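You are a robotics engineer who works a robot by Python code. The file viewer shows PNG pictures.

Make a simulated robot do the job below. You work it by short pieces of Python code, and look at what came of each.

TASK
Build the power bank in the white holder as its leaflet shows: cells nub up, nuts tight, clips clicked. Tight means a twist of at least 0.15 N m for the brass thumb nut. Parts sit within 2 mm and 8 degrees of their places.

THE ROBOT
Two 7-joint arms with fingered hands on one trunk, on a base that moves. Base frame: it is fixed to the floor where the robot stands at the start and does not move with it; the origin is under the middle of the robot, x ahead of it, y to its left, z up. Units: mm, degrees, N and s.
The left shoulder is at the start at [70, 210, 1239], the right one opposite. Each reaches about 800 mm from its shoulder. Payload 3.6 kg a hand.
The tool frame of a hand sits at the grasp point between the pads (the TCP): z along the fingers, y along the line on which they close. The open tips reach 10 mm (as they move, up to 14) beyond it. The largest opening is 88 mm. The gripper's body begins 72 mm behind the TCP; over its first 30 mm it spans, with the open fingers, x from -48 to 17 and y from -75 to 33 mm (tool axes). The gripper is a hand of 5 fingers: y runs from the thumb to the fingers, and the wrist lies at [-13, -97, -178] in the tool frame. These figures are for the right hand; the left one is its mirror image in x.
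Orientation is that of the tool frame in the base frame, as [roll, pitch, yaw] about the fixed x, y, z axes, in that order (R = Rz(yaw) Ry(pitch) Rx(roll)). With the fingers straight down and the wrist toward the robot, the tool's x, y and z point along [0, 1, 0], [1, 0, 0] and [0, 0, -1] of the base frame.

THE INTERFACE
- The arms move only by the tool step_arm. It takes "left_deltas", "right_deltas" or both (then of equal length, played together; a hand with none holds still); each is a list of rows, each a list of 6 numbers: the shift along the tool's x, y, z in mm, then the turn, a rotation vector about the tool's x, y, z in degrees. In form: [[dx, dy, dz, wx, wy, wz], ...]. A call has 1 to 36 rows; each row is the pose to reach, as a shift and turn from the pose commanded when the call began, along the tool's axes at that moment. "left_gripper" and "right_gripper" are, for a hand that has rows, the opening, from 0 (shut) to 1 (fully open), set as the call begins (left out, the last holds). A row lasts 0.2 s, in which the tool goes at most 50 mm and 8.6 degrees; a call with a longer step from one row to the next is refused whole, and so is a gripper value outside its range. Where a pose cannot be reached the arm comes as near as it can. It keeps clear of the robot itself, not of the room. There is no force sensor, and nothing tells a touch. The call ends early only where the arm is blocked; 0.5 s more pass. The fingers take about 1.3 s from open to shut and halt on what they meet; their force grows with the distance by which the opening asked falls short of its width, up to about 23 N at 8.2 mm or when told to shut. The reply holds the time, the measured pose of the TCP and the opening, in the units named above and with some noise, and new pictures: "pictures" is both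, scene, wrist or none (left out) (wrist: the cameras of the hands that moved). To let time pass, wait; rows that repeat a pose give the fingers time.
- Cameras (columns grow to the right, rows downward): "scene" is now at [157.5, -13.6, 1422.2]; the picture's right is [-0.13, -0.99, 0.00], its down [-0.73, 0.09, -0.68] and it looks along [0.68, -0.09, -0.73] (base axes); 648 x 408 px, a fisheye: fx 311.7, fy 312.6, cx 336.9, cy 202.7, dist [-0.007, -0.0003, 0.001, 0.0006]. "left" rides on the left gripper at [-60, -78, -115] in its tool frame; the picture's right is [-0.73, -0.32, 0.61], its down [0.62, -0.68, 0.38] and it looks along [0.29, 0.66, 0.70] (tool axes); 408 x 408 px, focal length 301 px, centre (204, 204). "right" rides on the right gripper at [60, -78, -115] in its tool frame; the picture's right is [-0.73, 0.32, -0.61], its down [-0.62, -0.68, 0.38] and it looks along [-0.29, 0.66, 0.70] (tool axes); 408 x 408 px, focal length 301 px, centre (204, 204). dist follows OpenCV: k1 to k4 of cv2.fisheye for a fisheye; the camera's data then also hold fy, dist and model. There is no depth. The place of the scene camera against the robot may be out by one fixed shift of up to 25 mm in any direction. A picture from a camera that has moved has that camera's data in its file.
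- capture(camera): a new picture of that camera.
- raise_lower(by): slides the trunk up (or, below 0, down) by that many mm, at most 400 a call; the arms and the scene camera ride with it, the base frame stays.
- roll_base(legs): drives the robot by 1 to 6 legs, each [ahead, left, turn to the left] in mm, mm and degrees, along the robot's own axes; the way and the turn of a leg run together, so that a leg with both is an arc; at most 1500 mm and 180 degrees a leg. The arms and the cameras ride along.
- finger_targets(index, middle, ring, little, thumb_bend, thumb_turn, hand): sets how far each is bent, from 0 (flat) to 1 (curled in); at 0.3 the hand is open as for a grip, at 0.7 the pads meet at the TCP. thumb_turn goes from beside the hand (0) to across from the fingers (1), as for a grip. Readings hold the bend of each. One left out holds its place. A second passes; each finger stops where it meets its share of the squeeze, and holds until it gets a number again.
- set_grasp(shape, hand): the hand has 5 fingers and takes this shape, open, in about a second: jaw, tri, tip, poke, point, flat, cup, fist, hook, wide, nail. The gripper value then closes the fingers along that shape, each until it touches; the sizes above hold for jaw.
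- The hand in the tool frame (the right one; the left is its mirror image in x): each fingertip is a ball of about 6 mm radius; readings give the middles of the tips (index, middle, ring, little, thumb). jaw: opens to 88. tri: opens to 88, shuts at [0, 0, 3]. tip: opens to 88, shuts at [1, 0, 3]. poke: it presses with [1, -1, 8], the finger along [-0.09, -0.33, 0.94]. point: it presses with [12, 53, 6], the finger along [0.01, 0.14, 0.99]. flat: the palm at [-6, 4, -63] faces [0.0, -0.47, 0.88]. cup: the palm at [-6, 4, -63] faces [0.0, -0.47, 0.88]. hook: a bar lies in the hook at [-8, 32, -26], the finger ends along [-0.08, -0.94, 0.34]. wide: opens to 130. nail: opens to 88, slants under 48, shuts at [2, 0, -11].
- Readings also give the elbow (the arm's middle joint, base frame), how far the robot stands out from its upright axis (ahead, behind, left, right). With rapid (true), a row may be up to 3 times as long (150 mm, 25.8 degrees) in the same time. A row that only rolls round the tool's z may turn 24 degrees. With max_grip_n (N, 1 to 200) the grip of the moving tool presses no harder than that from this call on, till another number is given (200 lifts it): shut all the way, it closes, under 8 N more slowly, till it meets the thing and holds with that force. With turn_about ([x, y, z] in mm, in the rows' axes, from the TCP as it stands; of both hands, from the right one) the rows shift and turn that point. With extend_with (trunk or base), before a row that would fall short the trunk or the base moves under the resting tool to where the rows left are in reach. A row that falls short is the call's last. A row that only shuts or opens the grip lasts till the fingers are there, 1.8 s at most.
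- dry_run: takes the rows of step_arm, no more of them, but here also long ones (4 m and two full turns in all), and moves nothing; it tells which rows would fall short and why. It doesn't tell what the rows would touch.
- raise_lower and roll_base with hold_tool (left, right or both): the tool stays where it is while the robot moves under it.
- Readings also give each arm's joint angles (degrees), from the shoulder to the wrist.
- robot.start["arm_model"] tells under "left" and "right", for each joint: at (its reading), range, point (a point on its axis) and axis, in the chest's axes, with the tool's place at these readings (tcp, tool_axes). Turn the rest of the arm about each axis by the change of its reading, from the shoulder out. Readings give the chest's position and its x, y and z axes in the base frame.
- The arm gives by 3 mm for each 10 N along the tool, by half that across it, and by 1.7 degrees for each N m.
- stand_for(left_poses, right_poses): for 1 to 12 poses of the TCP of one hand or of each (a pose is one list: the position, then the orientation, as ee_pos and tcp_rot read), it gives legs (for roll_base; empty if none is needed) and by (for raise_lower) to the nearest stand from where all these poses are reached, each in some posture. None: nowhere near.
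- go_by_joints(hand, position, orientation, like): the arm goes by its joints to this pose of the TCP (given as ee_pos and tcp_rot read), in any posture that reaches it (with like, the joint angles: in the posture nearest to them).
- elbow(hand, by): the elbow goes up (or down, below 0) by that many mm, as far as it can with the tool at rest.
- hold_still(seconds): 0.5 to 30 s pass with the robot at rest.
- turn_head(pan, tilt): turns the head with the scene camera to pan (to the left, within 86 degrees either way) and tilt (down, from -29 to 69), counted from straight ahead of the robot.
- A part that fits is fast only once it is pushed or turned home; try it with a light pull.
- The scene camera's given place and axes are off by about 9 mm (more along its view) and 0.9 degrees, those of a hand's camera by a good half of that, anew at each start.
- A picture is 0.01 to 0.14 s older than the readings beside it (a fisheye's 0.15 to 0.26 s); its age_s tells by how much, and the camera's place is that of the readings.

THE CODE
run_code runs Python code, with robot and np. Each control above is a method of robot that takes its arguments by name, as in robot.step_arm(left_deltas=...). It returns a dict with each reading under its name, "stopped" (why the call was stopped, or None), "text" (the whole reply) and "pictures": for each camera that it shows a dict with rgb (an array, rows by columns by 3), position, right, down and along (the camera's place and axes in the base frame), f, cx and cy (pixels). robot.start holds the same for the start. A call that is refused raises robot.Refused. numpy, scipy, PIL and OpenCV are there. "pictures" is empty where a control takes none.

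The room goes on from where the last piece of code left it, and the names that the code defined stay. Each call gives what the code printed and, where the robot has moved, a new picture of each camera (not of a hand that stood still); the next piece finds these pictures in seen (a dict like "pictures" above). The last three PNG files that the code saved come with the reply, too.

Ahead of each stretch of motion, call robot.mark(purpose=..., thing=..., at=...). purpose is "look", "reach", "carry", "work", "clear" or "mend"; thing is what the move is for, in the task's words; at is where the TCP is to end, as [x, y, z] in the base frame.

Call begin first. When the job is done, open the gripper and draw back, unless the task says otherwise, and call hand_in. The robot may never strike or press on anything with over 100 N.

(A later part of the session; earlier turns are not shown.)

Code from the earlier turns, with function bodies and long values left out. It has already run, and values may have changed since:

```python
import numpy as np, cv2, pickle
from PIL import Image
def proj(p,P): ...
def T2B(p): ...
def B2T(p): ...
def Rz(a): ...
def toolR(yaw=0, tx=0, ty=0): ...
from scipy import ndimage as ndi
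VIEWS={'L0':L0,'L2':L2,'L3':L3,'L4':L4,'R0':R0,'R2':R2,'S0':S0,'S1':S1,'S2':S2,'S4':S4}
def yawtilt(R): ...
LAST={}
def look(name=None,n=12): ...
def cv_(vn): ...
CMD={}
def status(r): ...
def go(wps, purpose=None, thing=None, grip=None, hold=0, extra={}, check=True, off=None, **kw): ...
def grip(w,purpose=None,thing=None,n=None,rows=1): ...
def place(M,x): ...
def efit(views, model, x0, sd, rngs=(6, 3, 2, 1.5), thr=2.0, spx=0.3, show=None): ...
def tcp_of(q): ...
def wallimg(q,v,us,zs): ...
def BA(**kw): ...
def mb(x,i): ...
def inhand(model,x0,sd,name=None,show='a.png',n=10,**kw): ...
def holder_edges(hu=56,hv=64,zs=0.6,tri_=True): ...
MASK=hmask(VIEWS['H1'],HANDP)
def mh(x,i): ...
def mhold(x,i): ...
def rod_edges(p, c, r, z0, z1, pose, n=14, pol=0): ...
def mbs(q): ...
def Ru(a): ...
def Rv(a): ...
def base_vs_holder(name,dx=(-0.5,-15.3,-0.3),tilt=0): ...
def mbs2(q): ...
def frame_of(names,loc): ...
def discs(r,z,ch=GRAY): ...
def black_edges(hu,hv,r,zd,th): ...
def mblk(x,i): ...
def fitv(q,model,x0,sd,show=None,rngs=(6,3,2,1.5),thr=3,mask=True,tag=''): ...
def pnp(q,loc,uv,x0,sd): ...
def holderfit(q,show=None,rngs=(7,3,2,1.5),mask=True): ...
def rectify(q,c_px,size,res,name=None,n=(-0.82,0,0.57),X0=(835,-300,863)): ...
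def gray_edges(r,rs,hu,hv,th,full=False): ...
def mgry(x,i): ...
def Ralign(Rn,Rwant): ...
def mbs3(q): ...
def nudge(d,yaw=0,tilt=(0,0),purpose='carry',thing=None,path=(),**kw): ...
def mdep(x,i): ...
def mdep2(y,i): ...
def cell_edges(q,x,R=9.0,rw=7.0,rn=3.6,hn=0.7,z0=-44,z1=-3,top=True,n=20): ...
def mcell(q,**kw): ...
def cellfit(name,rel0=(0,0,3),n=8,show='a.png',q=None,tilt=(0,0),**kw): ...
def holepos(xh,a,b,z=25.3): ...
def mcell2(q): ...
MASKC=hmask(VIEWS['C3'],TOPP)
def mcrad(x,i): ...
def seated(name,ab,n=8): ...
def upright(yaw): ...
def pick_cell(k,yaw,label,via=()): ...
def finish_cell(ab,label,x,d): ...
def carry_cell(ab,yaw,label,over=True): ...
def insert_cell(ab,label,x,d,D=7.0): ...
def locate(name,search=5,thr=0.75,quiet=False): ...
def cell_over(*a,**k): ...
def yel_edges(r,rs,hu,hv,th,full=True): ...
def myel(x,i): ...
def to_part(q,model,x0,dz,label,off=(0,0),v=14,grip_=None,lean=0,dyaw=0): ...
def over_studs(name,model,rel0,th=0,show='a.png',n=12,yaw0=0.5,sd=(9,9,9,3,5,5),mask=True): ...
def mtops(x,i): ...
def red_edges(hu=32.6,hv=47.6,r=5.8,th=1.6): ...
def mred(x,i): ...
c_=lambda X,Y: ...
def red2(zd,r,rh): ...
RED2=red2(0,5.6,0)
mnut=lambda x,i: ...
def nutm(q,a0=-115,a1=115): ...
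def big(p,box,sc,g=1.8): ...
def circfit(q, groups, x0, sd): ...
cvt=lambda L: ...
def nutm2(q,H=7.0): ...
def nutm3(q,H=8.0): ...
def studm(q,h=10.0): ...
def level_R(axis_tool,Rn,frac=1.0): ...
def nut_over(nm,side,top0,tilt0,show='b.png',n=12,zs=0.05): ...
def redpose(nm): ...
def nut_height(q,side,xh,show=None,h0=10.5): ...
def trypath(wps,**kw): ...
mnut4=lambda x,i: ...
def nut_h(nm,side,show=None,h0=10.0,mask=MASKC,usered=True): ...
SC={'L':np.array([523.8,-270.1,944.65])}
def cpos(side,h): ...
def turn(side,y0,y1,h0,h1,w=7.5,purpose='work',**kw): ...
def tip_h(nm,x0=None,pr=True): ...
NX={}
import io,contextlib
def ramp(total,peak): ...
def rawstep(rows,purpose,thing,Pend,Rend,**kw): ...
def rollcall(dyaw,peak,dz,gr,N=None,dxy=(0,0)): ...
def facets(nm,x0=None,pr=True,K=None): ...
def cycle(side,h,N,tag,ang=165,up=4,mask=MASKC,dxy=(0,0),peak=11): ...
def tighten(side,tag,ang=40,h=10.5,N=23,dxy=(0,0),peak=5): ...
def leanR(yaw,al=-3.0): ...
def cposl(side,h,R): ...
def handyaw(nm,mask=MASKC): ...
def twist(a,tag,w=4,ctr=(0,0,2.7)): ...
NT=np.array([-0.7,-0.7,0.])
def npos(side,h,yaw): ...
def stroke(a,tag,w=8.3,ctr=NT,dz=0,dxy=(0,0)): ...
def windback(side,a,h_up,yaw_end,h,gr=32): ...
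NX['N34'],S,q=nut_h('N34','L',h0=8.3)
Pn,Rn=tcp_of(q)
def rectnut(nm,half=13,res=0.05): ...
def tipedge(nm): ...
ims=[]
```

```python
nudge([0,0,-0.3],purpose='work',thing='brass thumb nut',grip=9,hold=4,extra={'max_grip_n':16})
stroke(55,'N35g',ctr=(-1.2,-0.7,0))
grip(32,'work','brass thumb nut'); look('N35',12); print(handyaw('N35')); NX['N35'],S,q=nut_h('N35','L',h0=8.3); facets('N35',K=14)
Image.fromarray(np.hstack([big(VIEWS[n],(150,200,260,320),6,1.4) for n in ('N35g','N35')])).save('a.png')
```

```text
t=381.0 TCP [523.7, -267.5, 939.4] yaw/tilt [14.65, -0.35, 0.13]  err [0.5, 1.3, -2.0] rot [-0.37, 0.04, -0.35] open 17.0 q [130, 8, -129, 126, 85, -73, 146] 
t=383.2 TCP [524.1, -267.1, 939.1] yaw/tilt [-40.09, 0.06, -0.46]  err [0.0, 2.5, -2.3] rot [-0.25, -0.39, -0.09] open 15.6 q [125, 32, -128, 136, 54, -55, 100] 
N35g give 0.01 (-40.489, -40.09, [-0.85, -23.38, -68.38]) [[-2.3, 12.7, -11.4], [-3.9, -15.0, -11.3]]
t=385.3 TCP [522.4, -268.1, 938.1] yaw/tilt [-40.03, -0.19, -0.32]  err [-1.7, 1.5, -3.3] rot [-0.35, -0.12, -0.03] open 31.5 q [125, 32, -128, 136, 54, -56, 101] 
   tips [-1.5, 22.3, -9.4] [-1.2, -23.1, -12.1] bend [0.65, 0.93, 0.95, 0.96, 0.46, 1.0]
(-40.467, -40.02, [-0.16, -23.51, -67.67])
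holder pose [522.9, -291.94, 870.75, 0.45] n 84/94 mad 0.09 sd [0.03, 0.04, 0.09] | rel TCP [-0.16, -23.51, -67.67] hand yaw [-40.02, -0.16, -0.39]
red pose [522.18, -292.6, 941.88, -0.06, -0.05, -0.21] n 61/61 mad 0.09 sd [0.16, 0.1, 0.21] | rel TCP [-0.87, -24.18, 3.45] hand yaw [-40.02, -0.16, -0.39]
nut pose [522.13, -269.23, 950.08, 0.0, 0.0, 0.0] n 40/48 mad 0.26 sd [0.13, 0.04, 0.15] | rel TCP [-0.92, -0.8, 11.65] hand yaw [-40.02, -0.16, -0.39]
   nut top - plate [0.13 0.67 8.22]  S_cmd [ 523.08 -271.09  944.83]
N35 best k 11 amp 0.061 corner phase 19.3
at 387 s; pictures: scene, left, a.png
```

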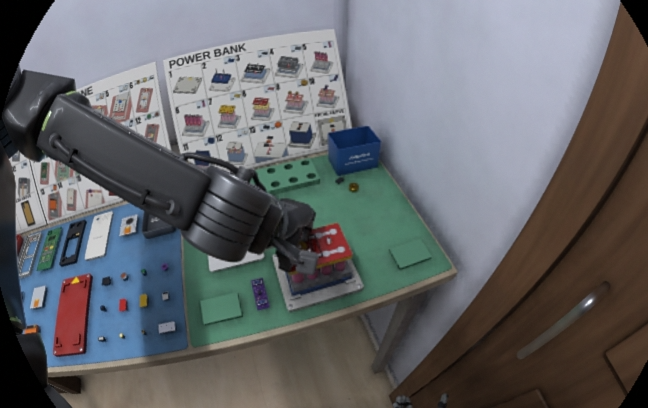

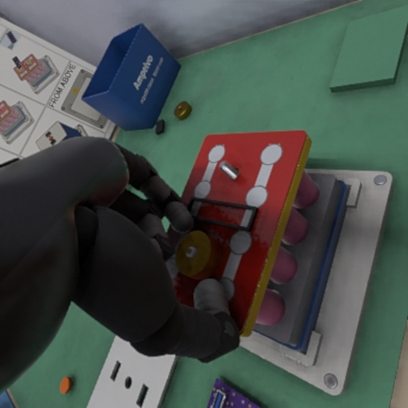

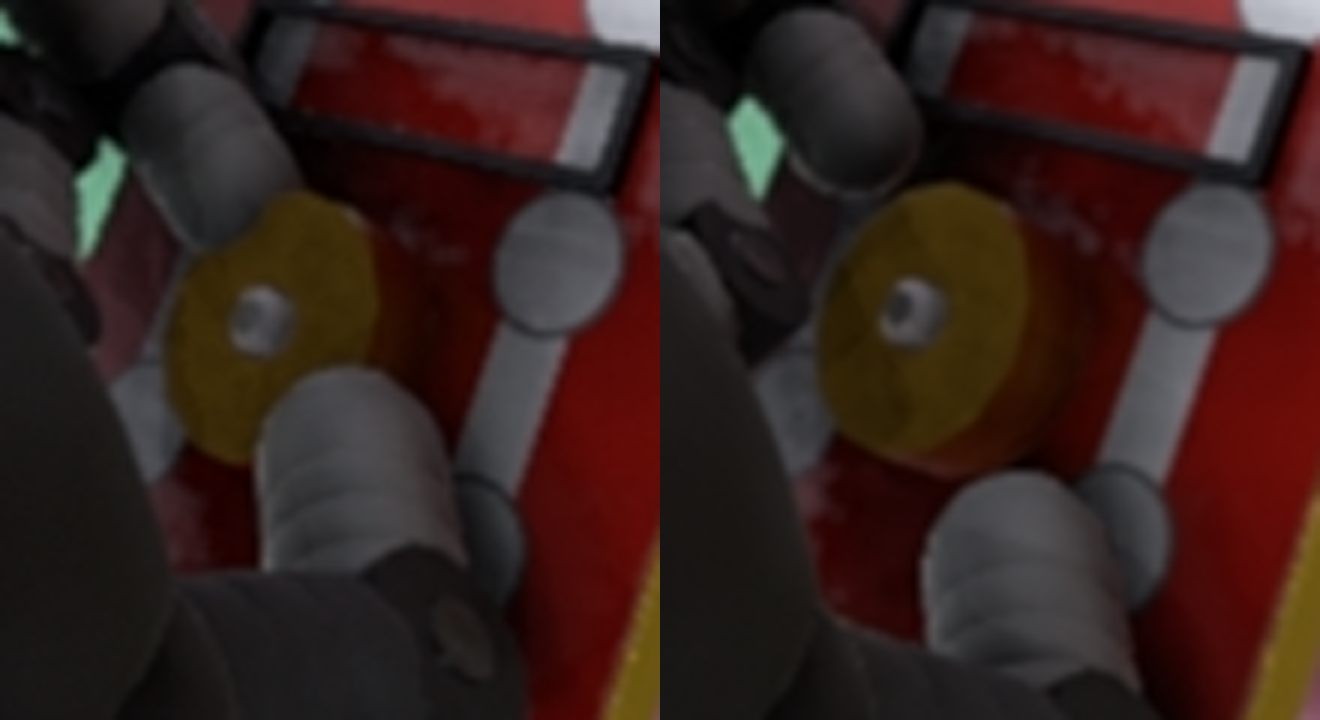

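```python
def facets(nm,x0=None,pr=True,K=14):
    q=dict(cv_(nm)); q['mask']=None; x0=NX[nm] if x0 is None else x0
    x,info=efit([q],mnut4,np.r_[x0[:3],0,0,0],[3,3,0,0,0,0],rngs=(4,2,1.5),thr=3)
    a=np.radians(np.arange(0,360,1.5)); rr=np.arange(9.6,12.4,0.05); im=np.asarray(q['rgb'],float)
    X=x[:3]+np.stack([rr[None]*np.cos(a)[:,None],rr[None]*np.sin(a)[:,None],0*rr[None]*a[:,None]],-1); U=proj(q,T2B(X.reshape(-1,3)))
    ch=np.stack([ndi.map_coordinates(im[...,c],[U[:,1],U[:,0]],order=3).reshape(len(a),-1) for c in range(3)],-1)
    ins=ch[:,:6].mean(1); out=ch[:,-6:].mean(1); dv=ins-out; f=((ch-out[:,None])*dv[:,None]).sum(-1)/(dv*dv).sum(-1)[:,None]
    re=rr[0]+np.clip(f,-.2,1.2).sum(1)*0.05; re-=ndi.gaussian_filter1d(re,8,mode='wrap'); re=np.clip(re,-.15,.15)
    z=re*np.exp(-1j*K*a)*2; ph=lambda z:(-np.degrees(np.angle(z.mean()))/K)%(360/K)
    if pr: print(nm,'amp %.3f'%abs(z.mean()),'corner phase %.1f'%ph(z),'quarters',[(round(float(ph(w)),1),round(float(abs(w.mean())),2)) for w in z.reshape(4,-1)])
    return ph(z)
for n_ in ('N31','N33','N34','N35'): facets(n_)
nudge([-0.5,-0.5,0.9],purpose='work',thing='brass thumb nut',grip=9,hold=4,extra={'max_grip_n':16})
stroke(90,'N36g',ctr=(-1.2,-0.7,0))
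grip(32,'work','brass thumb nut'); look('N36',12); print(handyaw('N36')); NX['N36'],S,q=nut_h('N36','L',h0=8.0,usered=False); facets('N36')
Image.fromarray(np.hstack([big(VIEWS[n],(150,200,260,320),6,1.4) for n in ('N36g','N36')])).save('a.png')
```

```text
N31 amp 0.085 corner phase 9.5 quarters [(12.0, 0.08), (10.3, 0.13), (7.7, 0.1), (7.7, 0.06)]
N33 amp 0.074 corner phase 22.3 quarters [(24.1, 0.07), (1.4, 0.03), (22.5, 0.1), (20.4, 0.14)]
N34 amp 0.065 corner phase 23.5 quarters [(24.4, 0.1), (5.4, 0.04), (23.1, 0.12), (20.2, 0.07)]
N35 amp 0.059 corner phase 19.4 quarters [(21.3, 0.06), (16.5, 0.04), (17.1, 0.06), (20.6, 0.11)]
t=388.7 TCP [522.0, -269.9, 939.7] yaw/tilt [-40.15, -0.15, -0.31]  err [-1.7, 0.3, -2.6] rot [-0.31, -0.14, -0.15] open 16.8 q [125, 31, -128, 136, 54, -56, 101] 
t=391.8 TCP [519.7, -269.3, 941.9] yaw/tilt [-130.16, 0.27, -0.34]  err [-3.1, 2.6, -0.4] rot [-0.44, 0.02, -0.16] open 6.2 q [102, 43, -107, 110, 125, -53, -54] 
N36g give -0.10 (-130.598, -130.18, [2.58, -23.58, -70.08]) [[-3.1, 8.6, -11.5], [-7.0, -9.6, -12.1]]
t=393.1 TCP [522.5, -270.9, 938.7] yaw/tilt [-130.22, 0.07, -0.2]  err [-0.3, 1.0, -3.6] rot [-0.2, 0.07, -0.22] open 33.9 q [101, 43, -106, 110, 125, -53, -54] 
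   tips [-0.8, 23.3, -11.3] [-1.1, -23.2, -11.7] bend [0.64, 0.93, 0.95, 0.96, 0.44, 1.0]
(-130.743, -130.22, [0.8, -21.08, -68.86])
holder pose [523.3, -292.01, 869.89, 0.52] n 82/94 mad 0.11 sd [0.04, 0.04, 0.11] | rel TCP [0.8, -21.08, -68.86] hand yaw [-130.22, 0.08, -0.19]
nut pose [523.01, -269.12, 948.46, 0.0, 0.0, 0.0] n 43/48 mad 0.24 sd [0.04, 0.13, 0.15] | rel TCP [0.51, 1.81, 9.71] hand yaw [-130.22, 0.08, -0.19]
   nut top - plate [-0.23  0.19  7.47]  S_cmd [ 523.54 -270.27  944.54]
N36 amp 0.076 corner phase 11.7 quarters [(13.2, 0.08), (11.1, 0.06), (9.2, 0.06), (12.0, 0.12)]
at 393 s; pictures: scene, left, a.png
```

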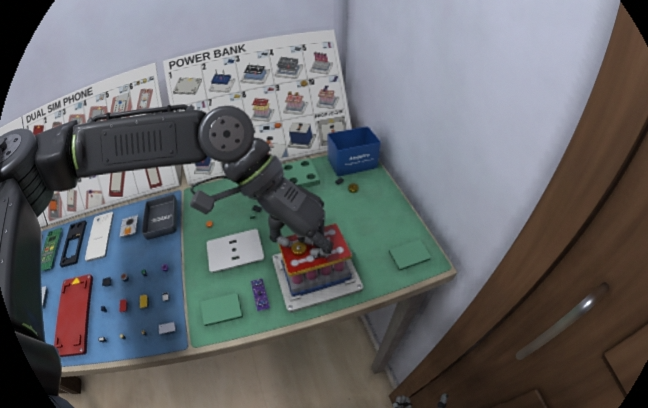

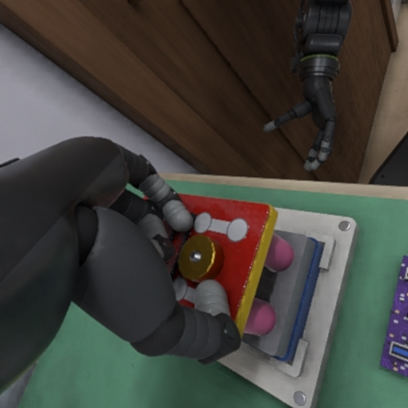

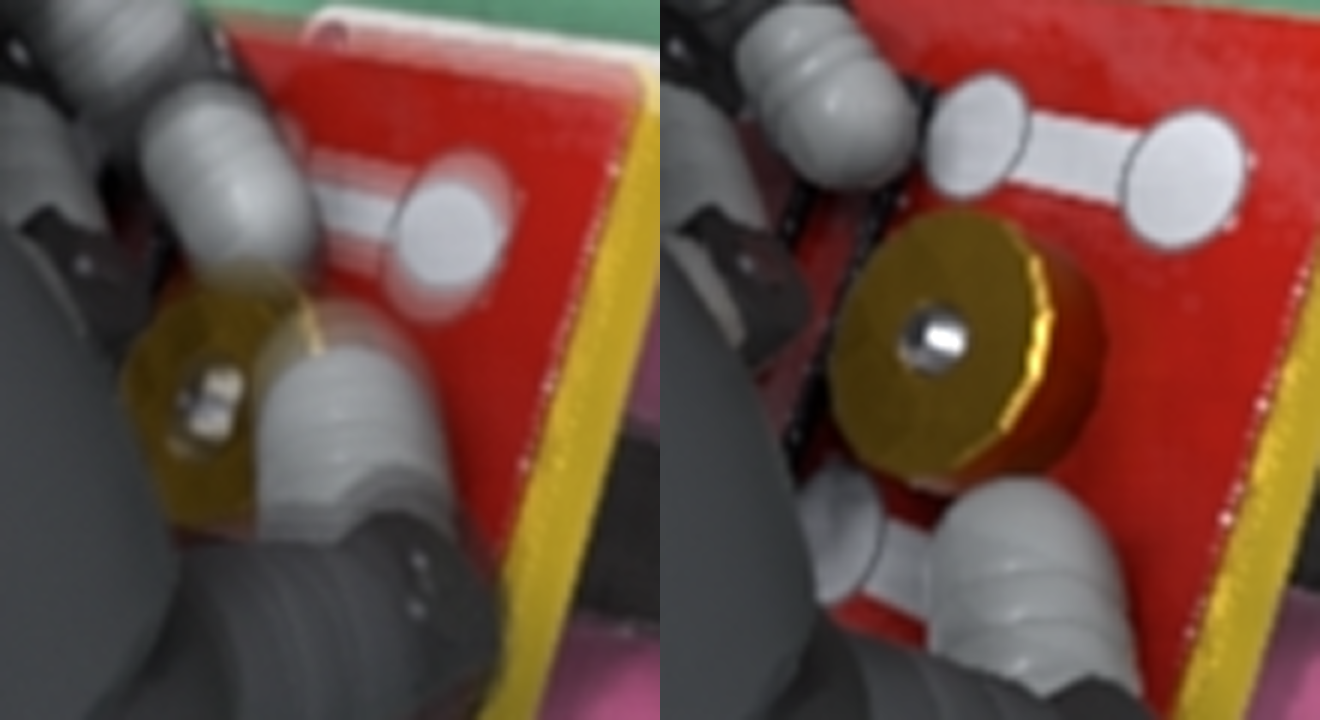

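```python
ims=[]
for n_ in ('N30','N31','N34','N35','N15','N19','N33','N36'):
    if n_ not in NX:
        with contextlib.redirect_stdout(io.StringIO()): NX[n_]=nut_h(n_,'L',usered=False)[0]
    im,par=rectnut(n_,16,0.04); ang=np.degrees(np.arctan2(par[1],par[0])); n=im.shape[0]
    im=cv2.warpAffine(im,cv2.getRotationMatrix2D((n/2,n/2),-ang,1),(n,n)); im=im/np.median(im[n//2-150:n//2+150,n//2-150:n//2+150,0])*130
    im=np.clip(im[n//2-150:,n//2-90:n//2+90],0,255).astype(np.uint8).copy(); pa=np.linalg.norm(par)
    for h in (0,1,2,3): y=int(150-(1.75+h*pa)/0.04); im[y,:25]=(255,0,0); im[y,-25:]=(255,0,0)
    for h in (7,8,9):
        y=int(150+(11+h*(pa-11/115))/0.04)
        if y<im.shape[0]: im[y,:25]=(0,255,255)
    cv2.putText(im,n_,(60,20),0,0.6,(255,255,255),1); ims.append(im)
Image.fromarray(np.hstack(ims)).save('a.png')
q=cv_('N36'); xh=holderfit(q,mask=MASKC); xr=fitv(q,lambda x,i:place(RED2,x),np.r_[xh[:3]+[0,0,71.1],0,0,0],[2,2,1,2,1,1],mask=MASKC,tag='red',show='b.png'); print(xr[:4]-xh[:4])
```

```text
holder pose [523.3, -292.01, 869.89, 0.52] n 82/94 mad 0.11 sd [0.04, 0.04, 0.11] | rel TCP [0.8, -21.08, -68.86] hand yaw [-130.22, 0.08, -0.19]
red pose [522.62, -291.8, 940.78, 0.34, -0.16, 0.28] n 16/16 mad 0.11 sd [1.0, 0.76, 0.76] | rel TCP [0.12, -20.87, 2.04] hand yaw [-130.22, 0.08, -0.19]
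[-0.67921193  0.20905454 70.89713223 -0.18349337]
at 393 s; pictures: a.png, b.png
```

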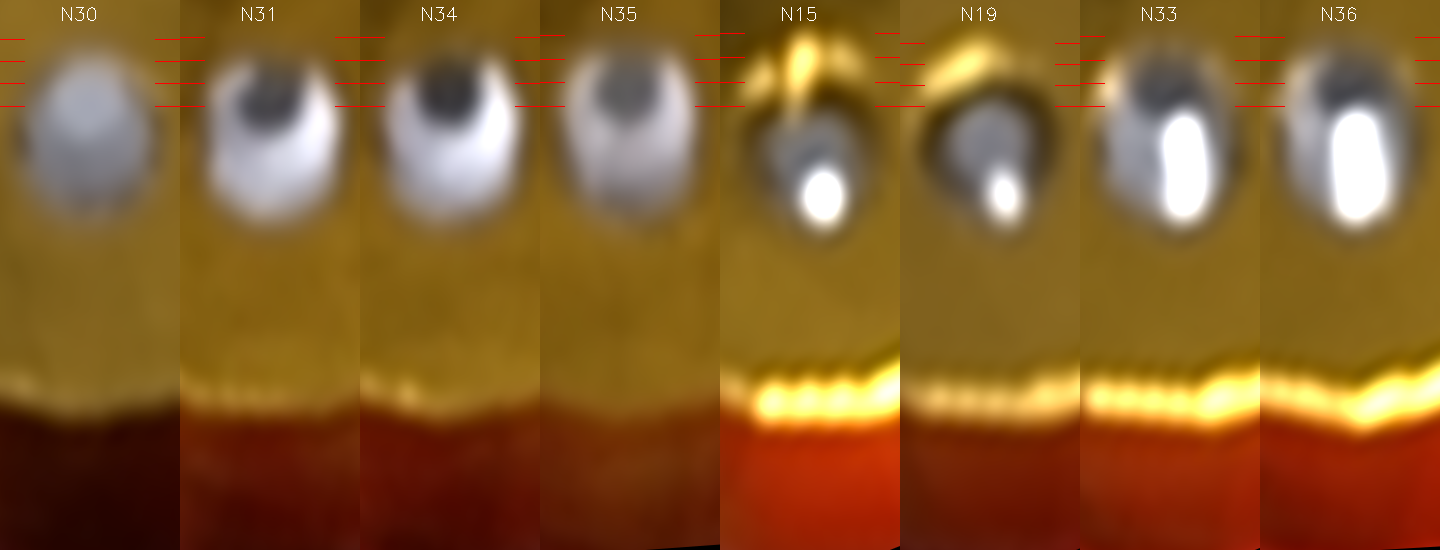

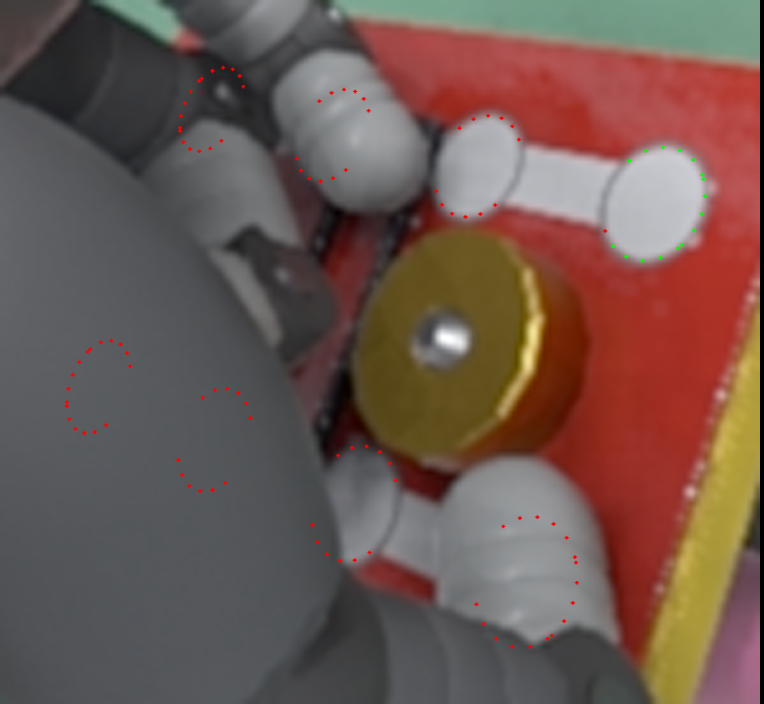

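```python
SC['L']=np.array([522.9,-270.0,944.4]); CT=np.array([0.0,0.9,0.])
def kpos(side,h,yaw): return cpos(side,h)-B2T(toolR(yaw)@CT)
P0=CMD['P']+CMD['off']
go([(P0+[0,0,7],CMD['R'],5)]+[(kpos('L',h,y),toolR(y)) for y,h in ((-110,13),(-70,20),(-30,23),(15,23))],'mend','brass thumb nut',w=8.4)
r=robot.set_grasp(shape='tri',hand='left'); status(r)
look('N37',12); NX['N37'],S,q=nut_h('N37','L',h0=8.2,mask=MASK); facets('N37'); s_,pr,pa,im=tipedge('N37'); base=np.median(pr[s_>4.4]); i=np.where((pr>(pr[s_>0.5].max()+base)/2))[0].max(); print('tip',(s_[i]-1.75)/pa)
Image.fromarray(big(q,(180,210,340,330),6,1.5)).save('a.png')
```

```text
t=397.8 TCP [520.4, -268.0, 963.8] yaw/tilt [14.59, -0.53, 0.13]  err [-1.6, 2.2, -3.6] rot [-0.55, -0.01, -0.41] open 33.4 q [133, 10, -126, 126, 88, -74, 143] 
t=398.7 TCP [520.5, -267.9, 963.7] yaw/tilt [14.58, -0.5, 0.11]  err [-1.6, 2.4, -3.7] rot [-0.51, -0.02, -0.42] open 76.5 q [133, 10, -126, 126, 88, -75, 143] 
holder pose [522.0, -290.88, 869.97, 0.42] n 57/62 mad 0.10 sd [0.04, 0.06, 0.17] | rel TCP [1.53, -23.02, -93.76] hand yaw [14.58, -0.5, 0.11]
red pose [521.37, -290.64, 940.75, 0.59, -0.17, -0.34] n 99/101 mad 0.08 sd [0.06, 0.05, 0.14] | rel TCP [0.9, -22.78, -22.98] hand yaw [14.58, -0.5, 0.11]
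nut pose [521.25, -268.03, 949.07, 0.0, 0.0, 0.0] n 48/48 mad 0.15 sd [0.09, 0.11, 0.19] | rel TCP [0.78, -0.18, -14.66] hand yaw [14.58, -0.5, 0.11]
   nut top - plate [ 0.31 -0.09  8.39]  S_cmd [ 522.5  -270.32  944.35]
N37 amp 0.071 corner phase 11.3 quarters [(8.4, 0.08), (10.7, 0.13), (11.4, 0.13), (19.5, 0.08)]
tip 2.546819763391892
at 399 s; pictures: scene, left, a.png
```

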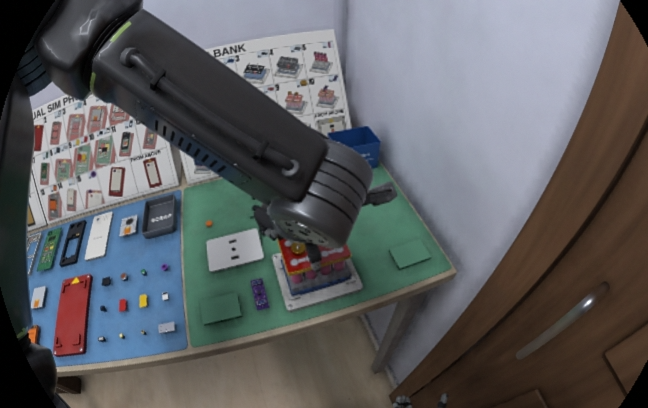

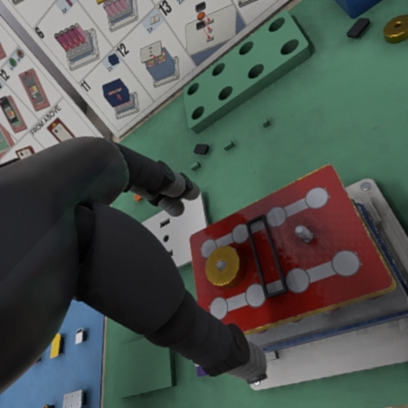

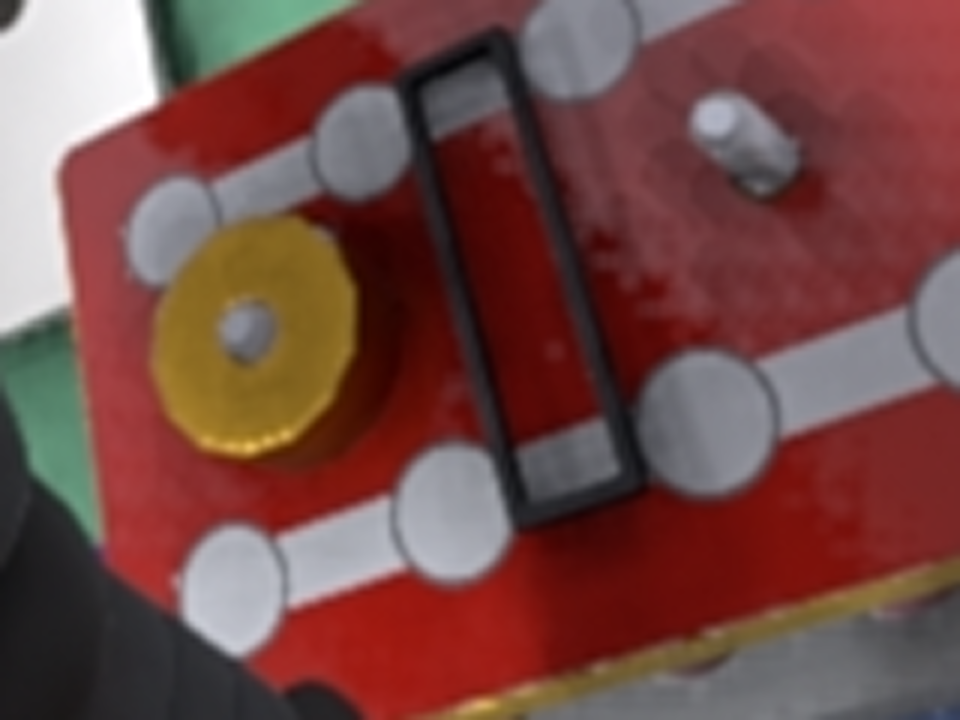

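```python
SC['L']=np.array([522.5,-270.2,944.4])
go([(kpos('L',22.2,15),toolR(15),0.15),(kpos('L',18,15),toolR(15),3)],'work','brass thumb nut',grip=6.5,extra={'max_grip_n':200},hold=1)
look('N38',6); print(handyaw('N38'),VIEWS['N38']['tips'][[0,1,4]].tolist())
go([(kpos('L',8,15),toolR(15),3)],'work','brass thumb nut',hold=0)
look('N39',6); print(handyaw('N39'),VIEWS['N39']['tips'][[0,1,4]].tolist())
Image.fromarray(np.hstack([big(VIEWS[n],(170,205,280,325),6,1.6) for n in ('N38','N39')])).save('a.png')
```

```text
t=403.1 TCP [520.7, -268.8, 961.0] yaw/tilt [14.64, -0.42, 0.08]  err [-1.0, 1.7, -1.4] rot [-0.43, -0.03, -0.36] open 6.4 q [133, 10, -127, 126, 88, -74, 144] 
(14.109, 14.64, [2.1, -22.0, -89.85]) [[-6.6, 8.8, 3.1], [7.3, 9.1, 3.1], [-0.6, -9.8, 2.8]]
t=404.8 TCP [522.1, -268.9, 959.3] yaw/tilt [14.74, -0.88, -0.75]  err [0.5, 1.5, 6.9] rot [-0.66, -0.95, -0.27] open 7.3 q [132, 9, -127, 126, 87, -75, 145] 
(14.362, 14.74, [0.66, -22.4, -88.83]) [[-7.1, 7.2, 3.5], [8.6, 8.0, 1.6], [-0.6, -9.8, 2.8]]
at 405 s; pictures: scene, left, a.png
```

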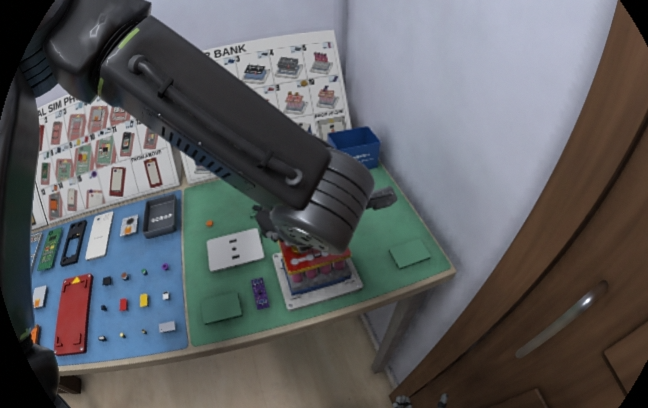

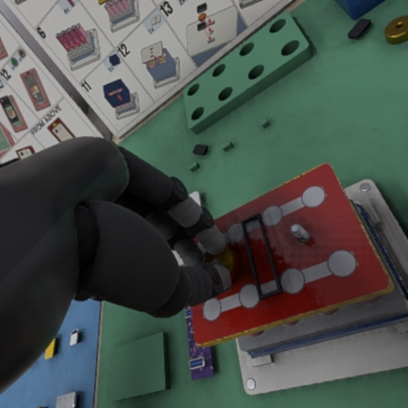

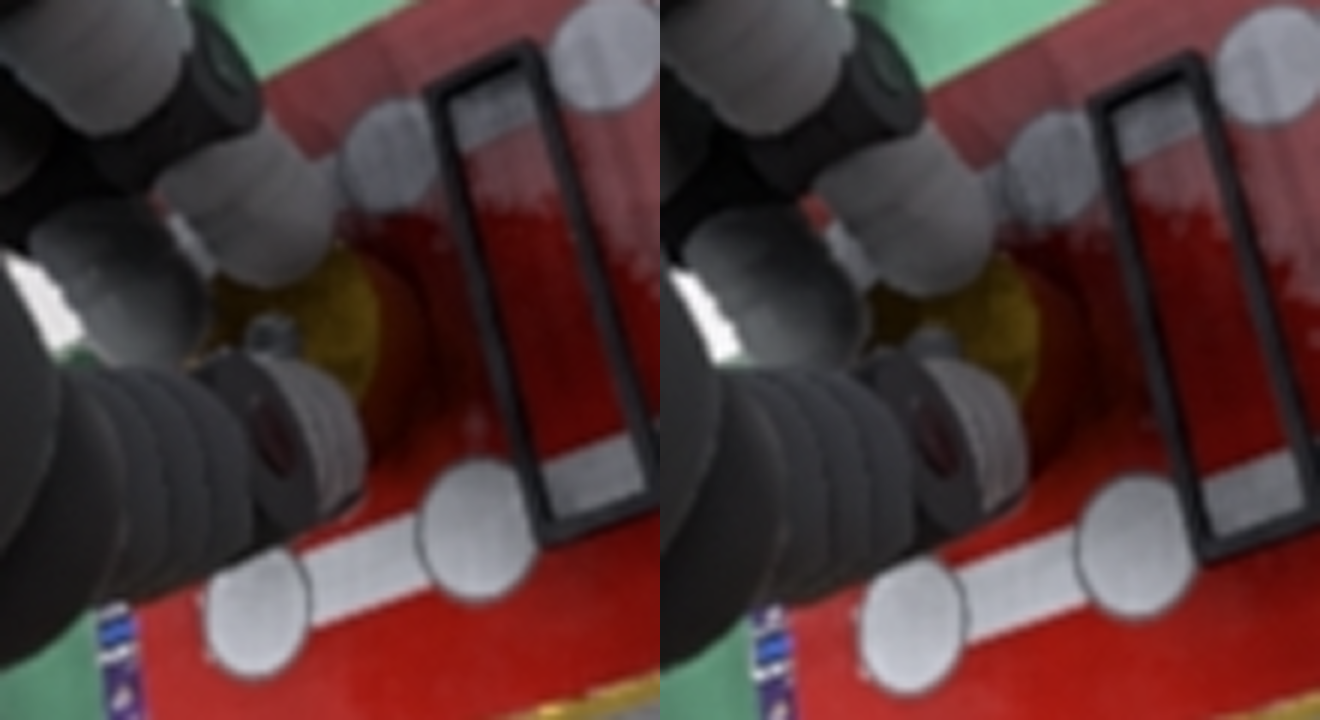

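```python
stroke(64,'N40g',ctr=CT); print(VIEWS['N40g']['tips'][[0,1,4]].tolist())
nudge([0,0,15],purpose='work',thing='brass thumb nut',v=6)
grip(30,'work','brass thumb nut')
look('N40',12); print(handyaw('N40')); NX['N40'],S,q=nut_h('N40','L',h0=8.0); facets('N40')
Image.fromarray(np.hstack([big(VIEWS[n],(170,205,280,325),6,1.6) for n in ('N40g','N40')])).save('a.png')
```

```text
t=407.3 TCP [523.0, -266.2, 959.9] yaw/tilt [-48.86, 0.28, -1.57]  err [1.1, 3.3, 7.5] rot [-1.0, -1.24, 0.14] open 5.6 q [128, 36, -128, 136, 57, -50, 88] 
N40g give 0.25 (-49.246, -48.86, [-0.46, -24.62, -89.8]) [[-8.0, 8.2, 4.5], [-0.6, -9.8, 2.8]]
[[-8.0, 8.2, 4.5], [7.2, 10.6, 2.6], [-0.6, -9.8, 2.8]]
t=408.7 TCP [520.3, -267.8, 964.7] yaw/tilt [-48.93, -0.31, -0.39]  err [-1.6, 1.8, -2.7] rot [-0.5, -0.02, 0.07] open 6.5 q [128, 36, -127, 136, 60, -49, 86] 
t=409.6 TCP [520.4, -267.7, 964.7] yaw/tilt [-48.94, -0.31, -0.4]  err [-1.5, 1.8, -2.7] rot [-0.5, -0.03, 0.06] open 28.8 q [128, 36, -127, 136, 60, -49, 86] 
   tips [-7.3, 19.7, 3.2] [0.4, -20.9, 2.8] bend [0.57, 0.56, 0.95, 0.96, 0.58, 1.0]
(-49.492, -48.94, [1.54, -23.59, -94.06])
holder pose [521.91, -291.27, 870.67, 0.55] n 105/113 mad 0.14 sd [0.04, 0.03, 0.11] | rel TCP [1.54, -23.59, -94.06] hand yaw [-48.94, -0.31, -0.4]
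red pose [521.33, -290.89, 941.95, 0.72, -0.15, -0.16] n 64/64 mad 0.08 sd [0.12, 0.08, 0.2] | rel TCP [0.96, -23.21, -22.77] hand yaw [-48.94, -0.31, -0.4]
nut pose [520.93, -268.07, 950.48, 0.0, 0.0, 0.0] n 39/47 mad 0.27 sd [0.13, 0.06, 0.19] | rel TCP [0.56, -0.39, -14.25] hand yaw [-48.94, -0.31, -0.4]
   nut top - plate [0.09 0.12 8.59]  S_cmd [ 522.39 -270.03  944.57]
N40 amp 0.040 corner phase 8.4 quarters [(14.5, 0.03), (4.0, 0.09), (10.5, 0.04), (9.8, 0.08)]
at 410 s; pictures: scene, left, a.png
```

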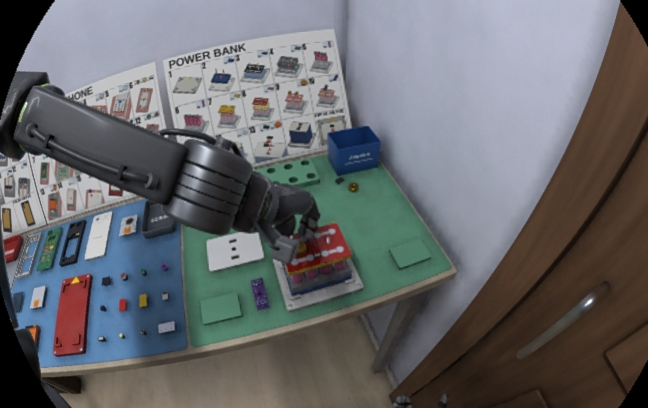

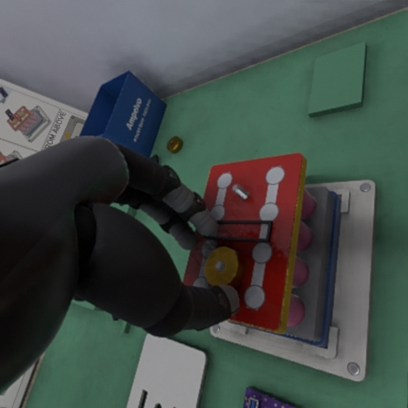

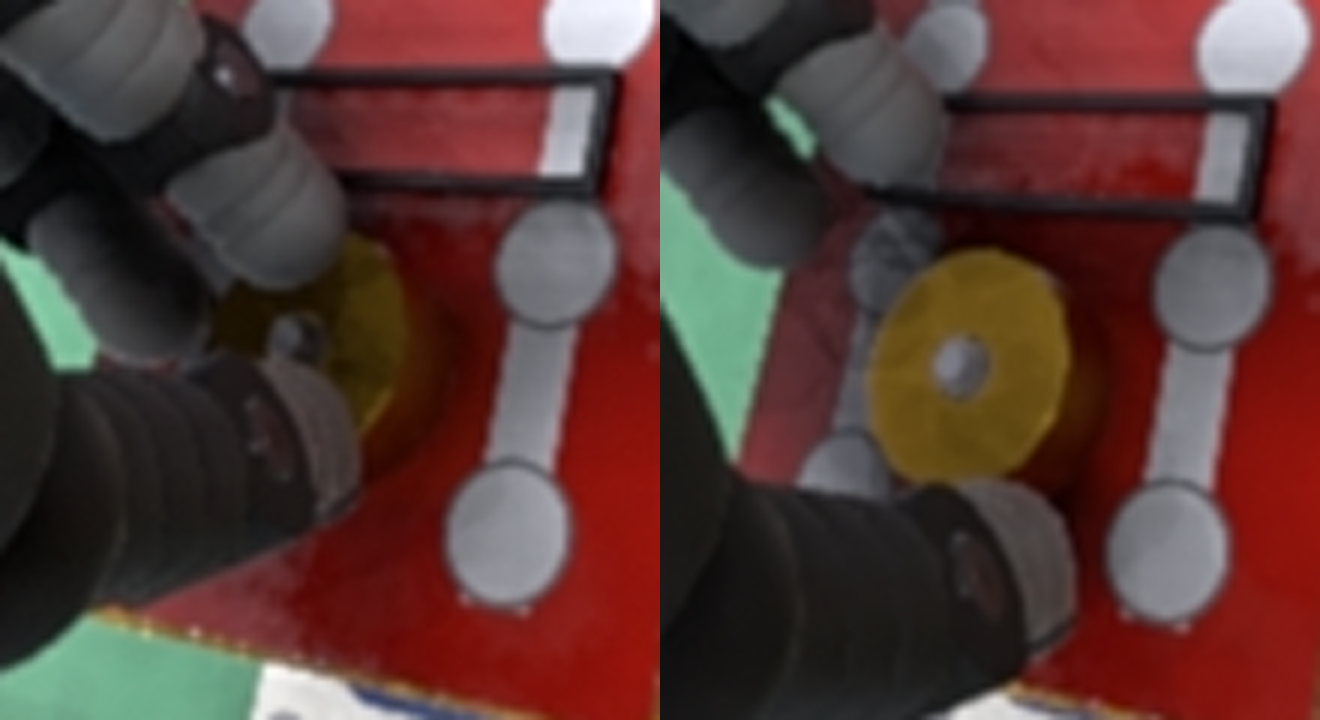

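```python
SC['L']=np.array([522.5,-270.1,944.5]); CT=np.array([0.0,0.6,2.7])
def lpos(side,h,yaw,al=-4.5): R=leanR(yaw,al); return cpos(side,h)-B2T(R@CT)*[1,1,0],R
go([lpos('L',19,-49)+(1.5,),lpos('L',13.5,-49)+(3,)],'work','brass thumb nut',grip=15,w=2)
look('N41',5); print(handyaw('N41'),VIEWS['N41']['tips'][[0,1,4]].tolist())
go([lpos('L',6.0,-49)+(2.5,)],'work','brass thumb nut',grip=7,hold=1)
look('N42',5); print(handyaw('N42'),VIEWS['N42']['tips'][[0,1,4]].tolist())
Image.fromarray(np.hstack([big(VIEWS[n],(170,205,280,325),6,1.6) for n in ('N41','N42')])).save('a.png')
```

```text
t=411.6 TCP [520.6, -267.5, 957.0] yaw/tilt [-49.1, 0.0, -5.1]  err [-1.4, 2.0, -1.0] rot [-0.45, -0.39, -0.1] open 14.9 q [125, 38, -127, 139, 49, -52, 92] 
(-49.511, -49.1, [1.3, -24.33, -85.76]) [[-8.4, 13.6, 2.9], [7.4, 13.6, 2.9], [0.0, -14.9, 2.8]]
t=413.2 TCP [519.8, -265.3, 950.3] yaw/tilt [-48.94, 0.09, -4.88]  err [-2.2, 4.2, -0.2] rot [-0.23, -0.32, 0.07] open 13.9 q [124, 38, -127, 139, 48, -52, 93] 
(-49.418, -48.97, [2.62, -25.74, -79.09]) [[-7.7, 10.6, 3.0], [8.1, 9.0, 1.5], [-0.6, -7.9, 0.9]]
at 414 s; pictures: scene, left, a.png
```

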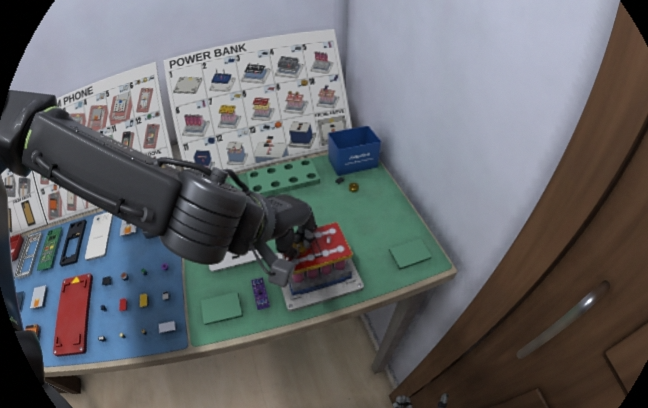

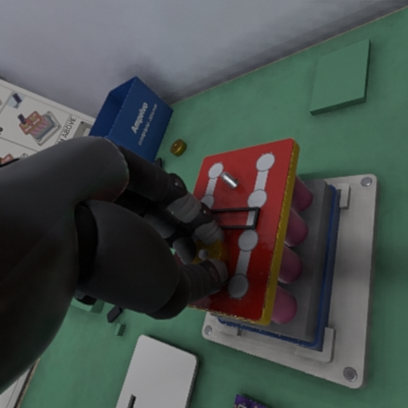

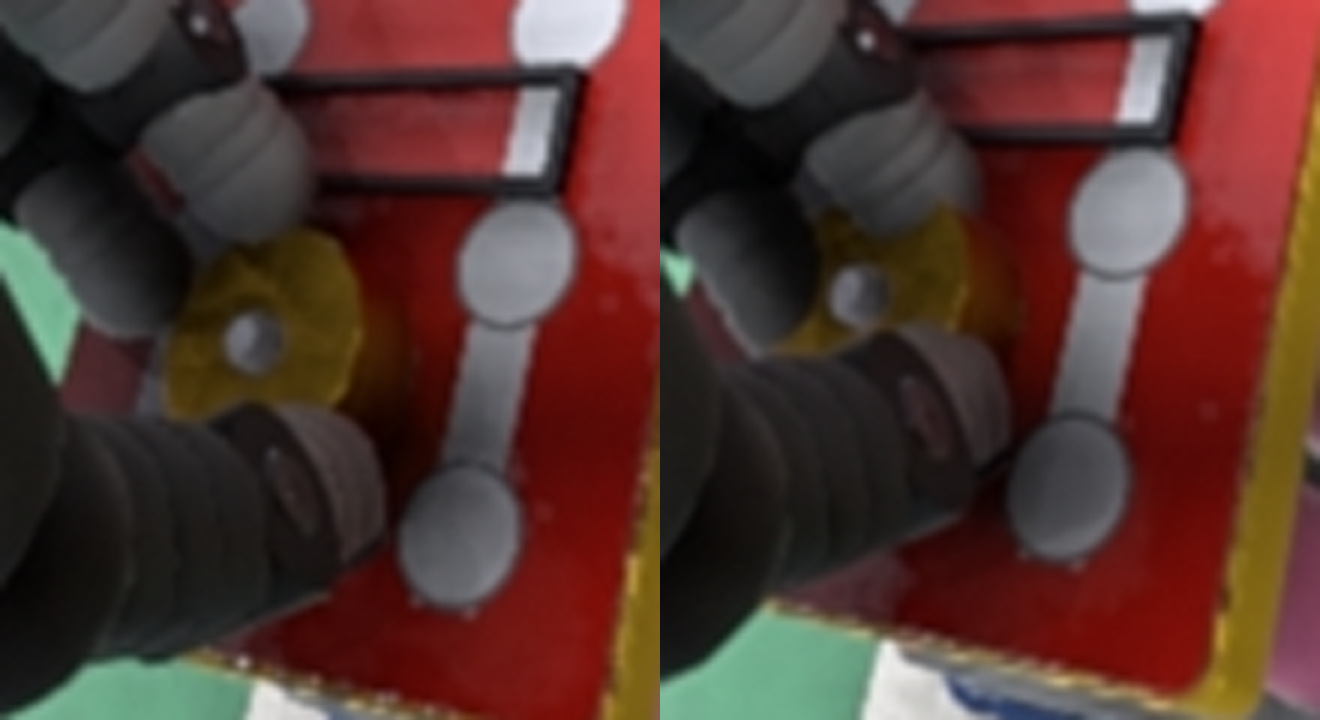

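```python
def stroke(a,tag,w=8.3,ctr=NT,dz=0,dxy=(0,0),N=None,n=2):
    P0=CMD['P']+CMD['off']; R0=CMD['R']; C=P0+B2T(R0@np.array(ctr)); m=max(1,int(abs(a)/25)); wps=[]
    for k in range(1,m+1):
        R=Rz(-a*k/m)@R0; wps.append((C+np.r_[dxy,dz]*k/m-B2T(R@np.array(ctr)),R))
    go(wps,'work','brass thumb nut',w=w,extra={'max_grip_n':N} if N else {})
    look(tag,n)
stroke(38,'N43g',ctr=(-0.3,1.2,1.0),N=18)
nudge([0,0,9],purpose='work',thing='brass thumb nut',v=4,grip=28,hold=1)
look('N43',12); print(handyaw('N43g'),VIEWS['N43g']['tips'][[0,1,4]].tolist(),VIEWS['N43g']['r']['left_bend']); print(handyaw('N43')); NX['N43'],S,q=nut_h('N43','L',h0=8.0); facets('N43')
Image.fromarray(np.hstack([big(VIEWS[n],(170,205,280,325),6,1.6) for n in ('N43g','N43')])).save('a.png')
```

```text
t=417.3 TCP [522.1, -267.3, 950.8] yaw/tilt [-87.11, -0.05, -4.73]  err [-0.7, 2.0, 0.3] rot [-0.23, 0.04, -0.11] open 9.0 q [120, 48, -126, 129, 84, -28, 19] 
t=419.1 TCP [521.5, -268.2, 956.1] yaw/tilt [-87.09, -0.13, -4.92]  err [-1.3, 1.2, -3.4] rot [-0.42, 0.11, -0.1] open 29.6 q [120, 48, -125, 129, 86, -28, 18] 
(-87.523, -87.12, [0.98, -25.13, -80.06]) [[-6.8, 10.5, 3.1], [7.4, 10.1, 3.2], [-1.0, -8.8, 2.8]] [0.67, 0.67, 1.0, 1.0, 0.67, 1.0]
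(-87.561, -87.09, [0.78, -24.17, -85.68])
holder pose [522.3, -292.35, 870.39, 0.47] n 104/110 mad 0.07 sd [0.03, 0.04, 0.1] | rel TCP [0.78, -24.17, -85.68] hand yaw [-87.09, -0.13, -4.92]
red pose [522.03, -291.48, 941.65, 1.32, -0.2, -0.2] n 42/42 mad 0.06 sd [0.12, 0.28, 0.31] | rel TCP [0.51, -23.3, -14.42] hand yaw [-87.09, -0.13, -4.92]
nut pose [521.58, -268.62, 949.71, 0.0, 0.0, 0.0] n 44/48 mad 0.17 sd [0.09, 0.11, 0.15] | rel TCP [0.06, -0.45, -6.36] hand yaw [-87.09, -0.13, -4.92]
   nut top - plate [0.28 0.16 8.14]  S_cmd [ 522.6  -269.97  945.  ]
N43 amp 0.043 corner phase 24.6 quarters [(8.6, 0.03), (23.3, 0.11), (23.5, 0.04), (0.5, 0.06)]
at 419 s; pictures: scene, left, a.png
```

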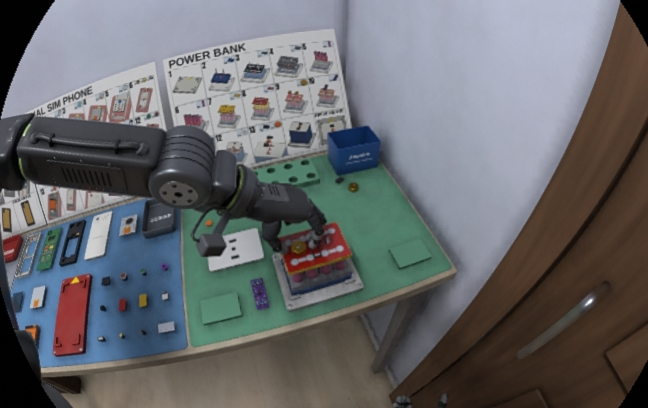

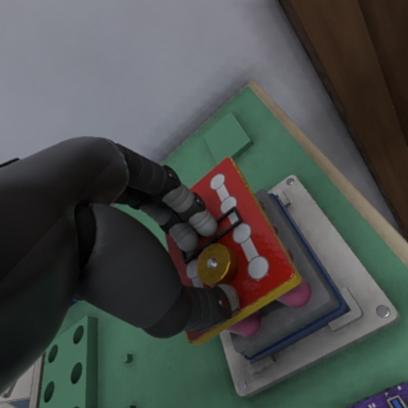

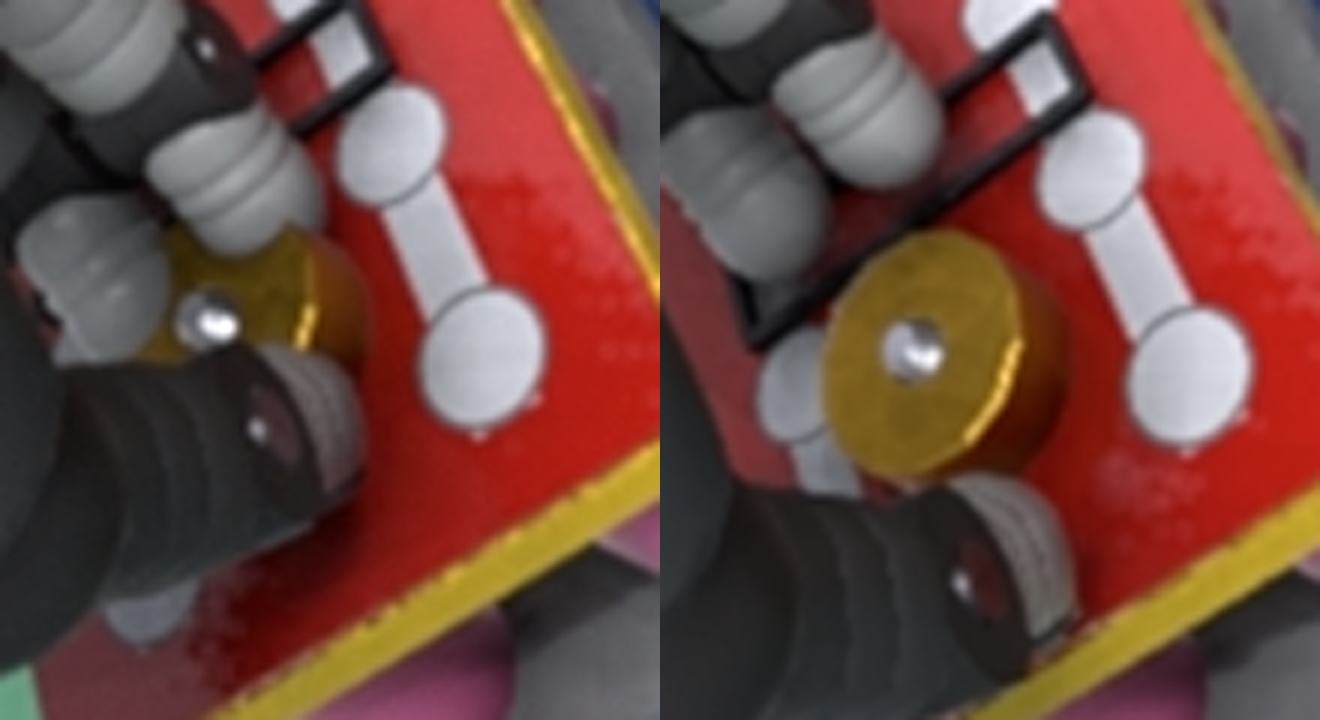

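```python
def takehold(side,yaw,N=17):
    go([lpos(side,6.0,yaw)+(2.5,)],'work','brass thumb nut',grip=7,hold=1,extra={'max_grip_n':N})
    t=LAST['r']['left_fingertips']; print('   hold tips',t[0],t[1],t[4])
def seg(a,tag):
    stroke(a,tag,ctr=CT*[1,1,0]+[0,0,1]); t=VIEWS[tag]['tips']; h=handyaw(tag); g=h[0]+0.5-yawtilt(CMD['R'])[0]
    print('  ',tag,'give %.2f'%g,h[2],t[[0,1,4]].tolist()); return t[4][0],g
go([lpos('L',15.5,y) for y in (-60,-25,5)]+[lpos('L',13.5,15)],'work','brass thumb nut',w=8.4,grip=16)
takehold('L',15)
for k in range(3):
    tx,g=seg(55,'N44%d'%k)
    if tx<-2.8 or tx>3: break
Image.fromarray(np.hstack([big(VIEWS['N44%d'%j],(170,205,280,325),4,1.6) for j in range(k+1)])).save('a.png')
nudge([0,0,9],purpose='work',thing='brass thumb nut',v=4,grip=28,hold=1)
look('N45',12); print(handyaw('N45')); NX['N45'],S,q=nut_h('N45','L',h0=8.0,usered=k<2); facets('N45')
```

```text
t=422.6 TCP [520.6, -269.8, 956.5] yaw/tilt [14.75, -0.54, -4.86]  err [-1.2, 0.5, -1.5] rot [-0.43, -0.49, -0.3] open 17.5 q [130, 8, -125, 126, 84, -81, 148] 
t=424.2 TCP [518.6, -268.2, 956.7] yaw/tilt [15.08, -0.71, -5.17]  err [-3.1, 2.1, 6.2] rot [-0.51, -0.83, 0.02] open 15.6 q [135, 4, -130, 126, 87, -74, 149] 
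   hold tips [-7.3, 11.1, 2.6] [8.1, 12.8, 2.1] [-0.9, -7.2, 0.3]
t=426.4 TCP [522.3, -263.2, 956.4] yaw/tilt [-38.91, -0.28, -5.76]  err [0.4, 6.5, 5.9] rot [-1.02, -0.79, 1.07] open 13.5 q [131, 30, -132, 140, 49, -55, 109] 
   N440 give 1.04 [-0.34, -28.09, -85.94] [[-6.0, 11.5, 2.0], [8.8, 4.7, 0.9], [-12.4, -7.2, -0.8]]
t=427.8 TCP [519.9, -269.8, 957.4] yaw/tilt [-39.96, 0.03, -4.84]  err [-1.9, -0.1, -2.1] rot [-0.2, -0.29, 0.05] open 28.4 q [128, 32, -129, 140, 51, -57, 105] 
(-40.364, -39.96, [2.99, -23.1, -86.48])
holder pose [522.93, -292.85, 870.95, 0.41] n 102/114 mad 0.12 sd [0.04, 0.03, 0.1] | rel TCP [2.99, -23.1, -86.48] hand yaw [-39.96, 0.03, -4.84]
red pose [522.39, -292.34, 942.21, 1.3, -0.16, -0.23] n 64/64 mad 0.08 sd [0.14, 0.08, 0.19] | rel TCP [2.45, -22.59, -15.22] hand yaw [-39.96, 0.03, -4.84]
nut pose [521.78, -269.78, 950.67, 0.0, 0.0, 0.0] n 44/48 mad 0.17 sd [0.14, 0.04, 0.15] | rel TCP [1.85, -0.03, -6.76] hand yaw [-39.96, 0.03, -4.84]
   nut top - plate [ 0.11 -0.13  8.53]  S_cmd [ 523.59 -269.6   944.21]
N45 amp 0.059 corner phase 23.2 quarters [(1.1, 0.04), (21.5, 0.04), (22.6, 0.08), (22.9, 0.09)]
at 428 s; pictures: scene, left, a.png
```

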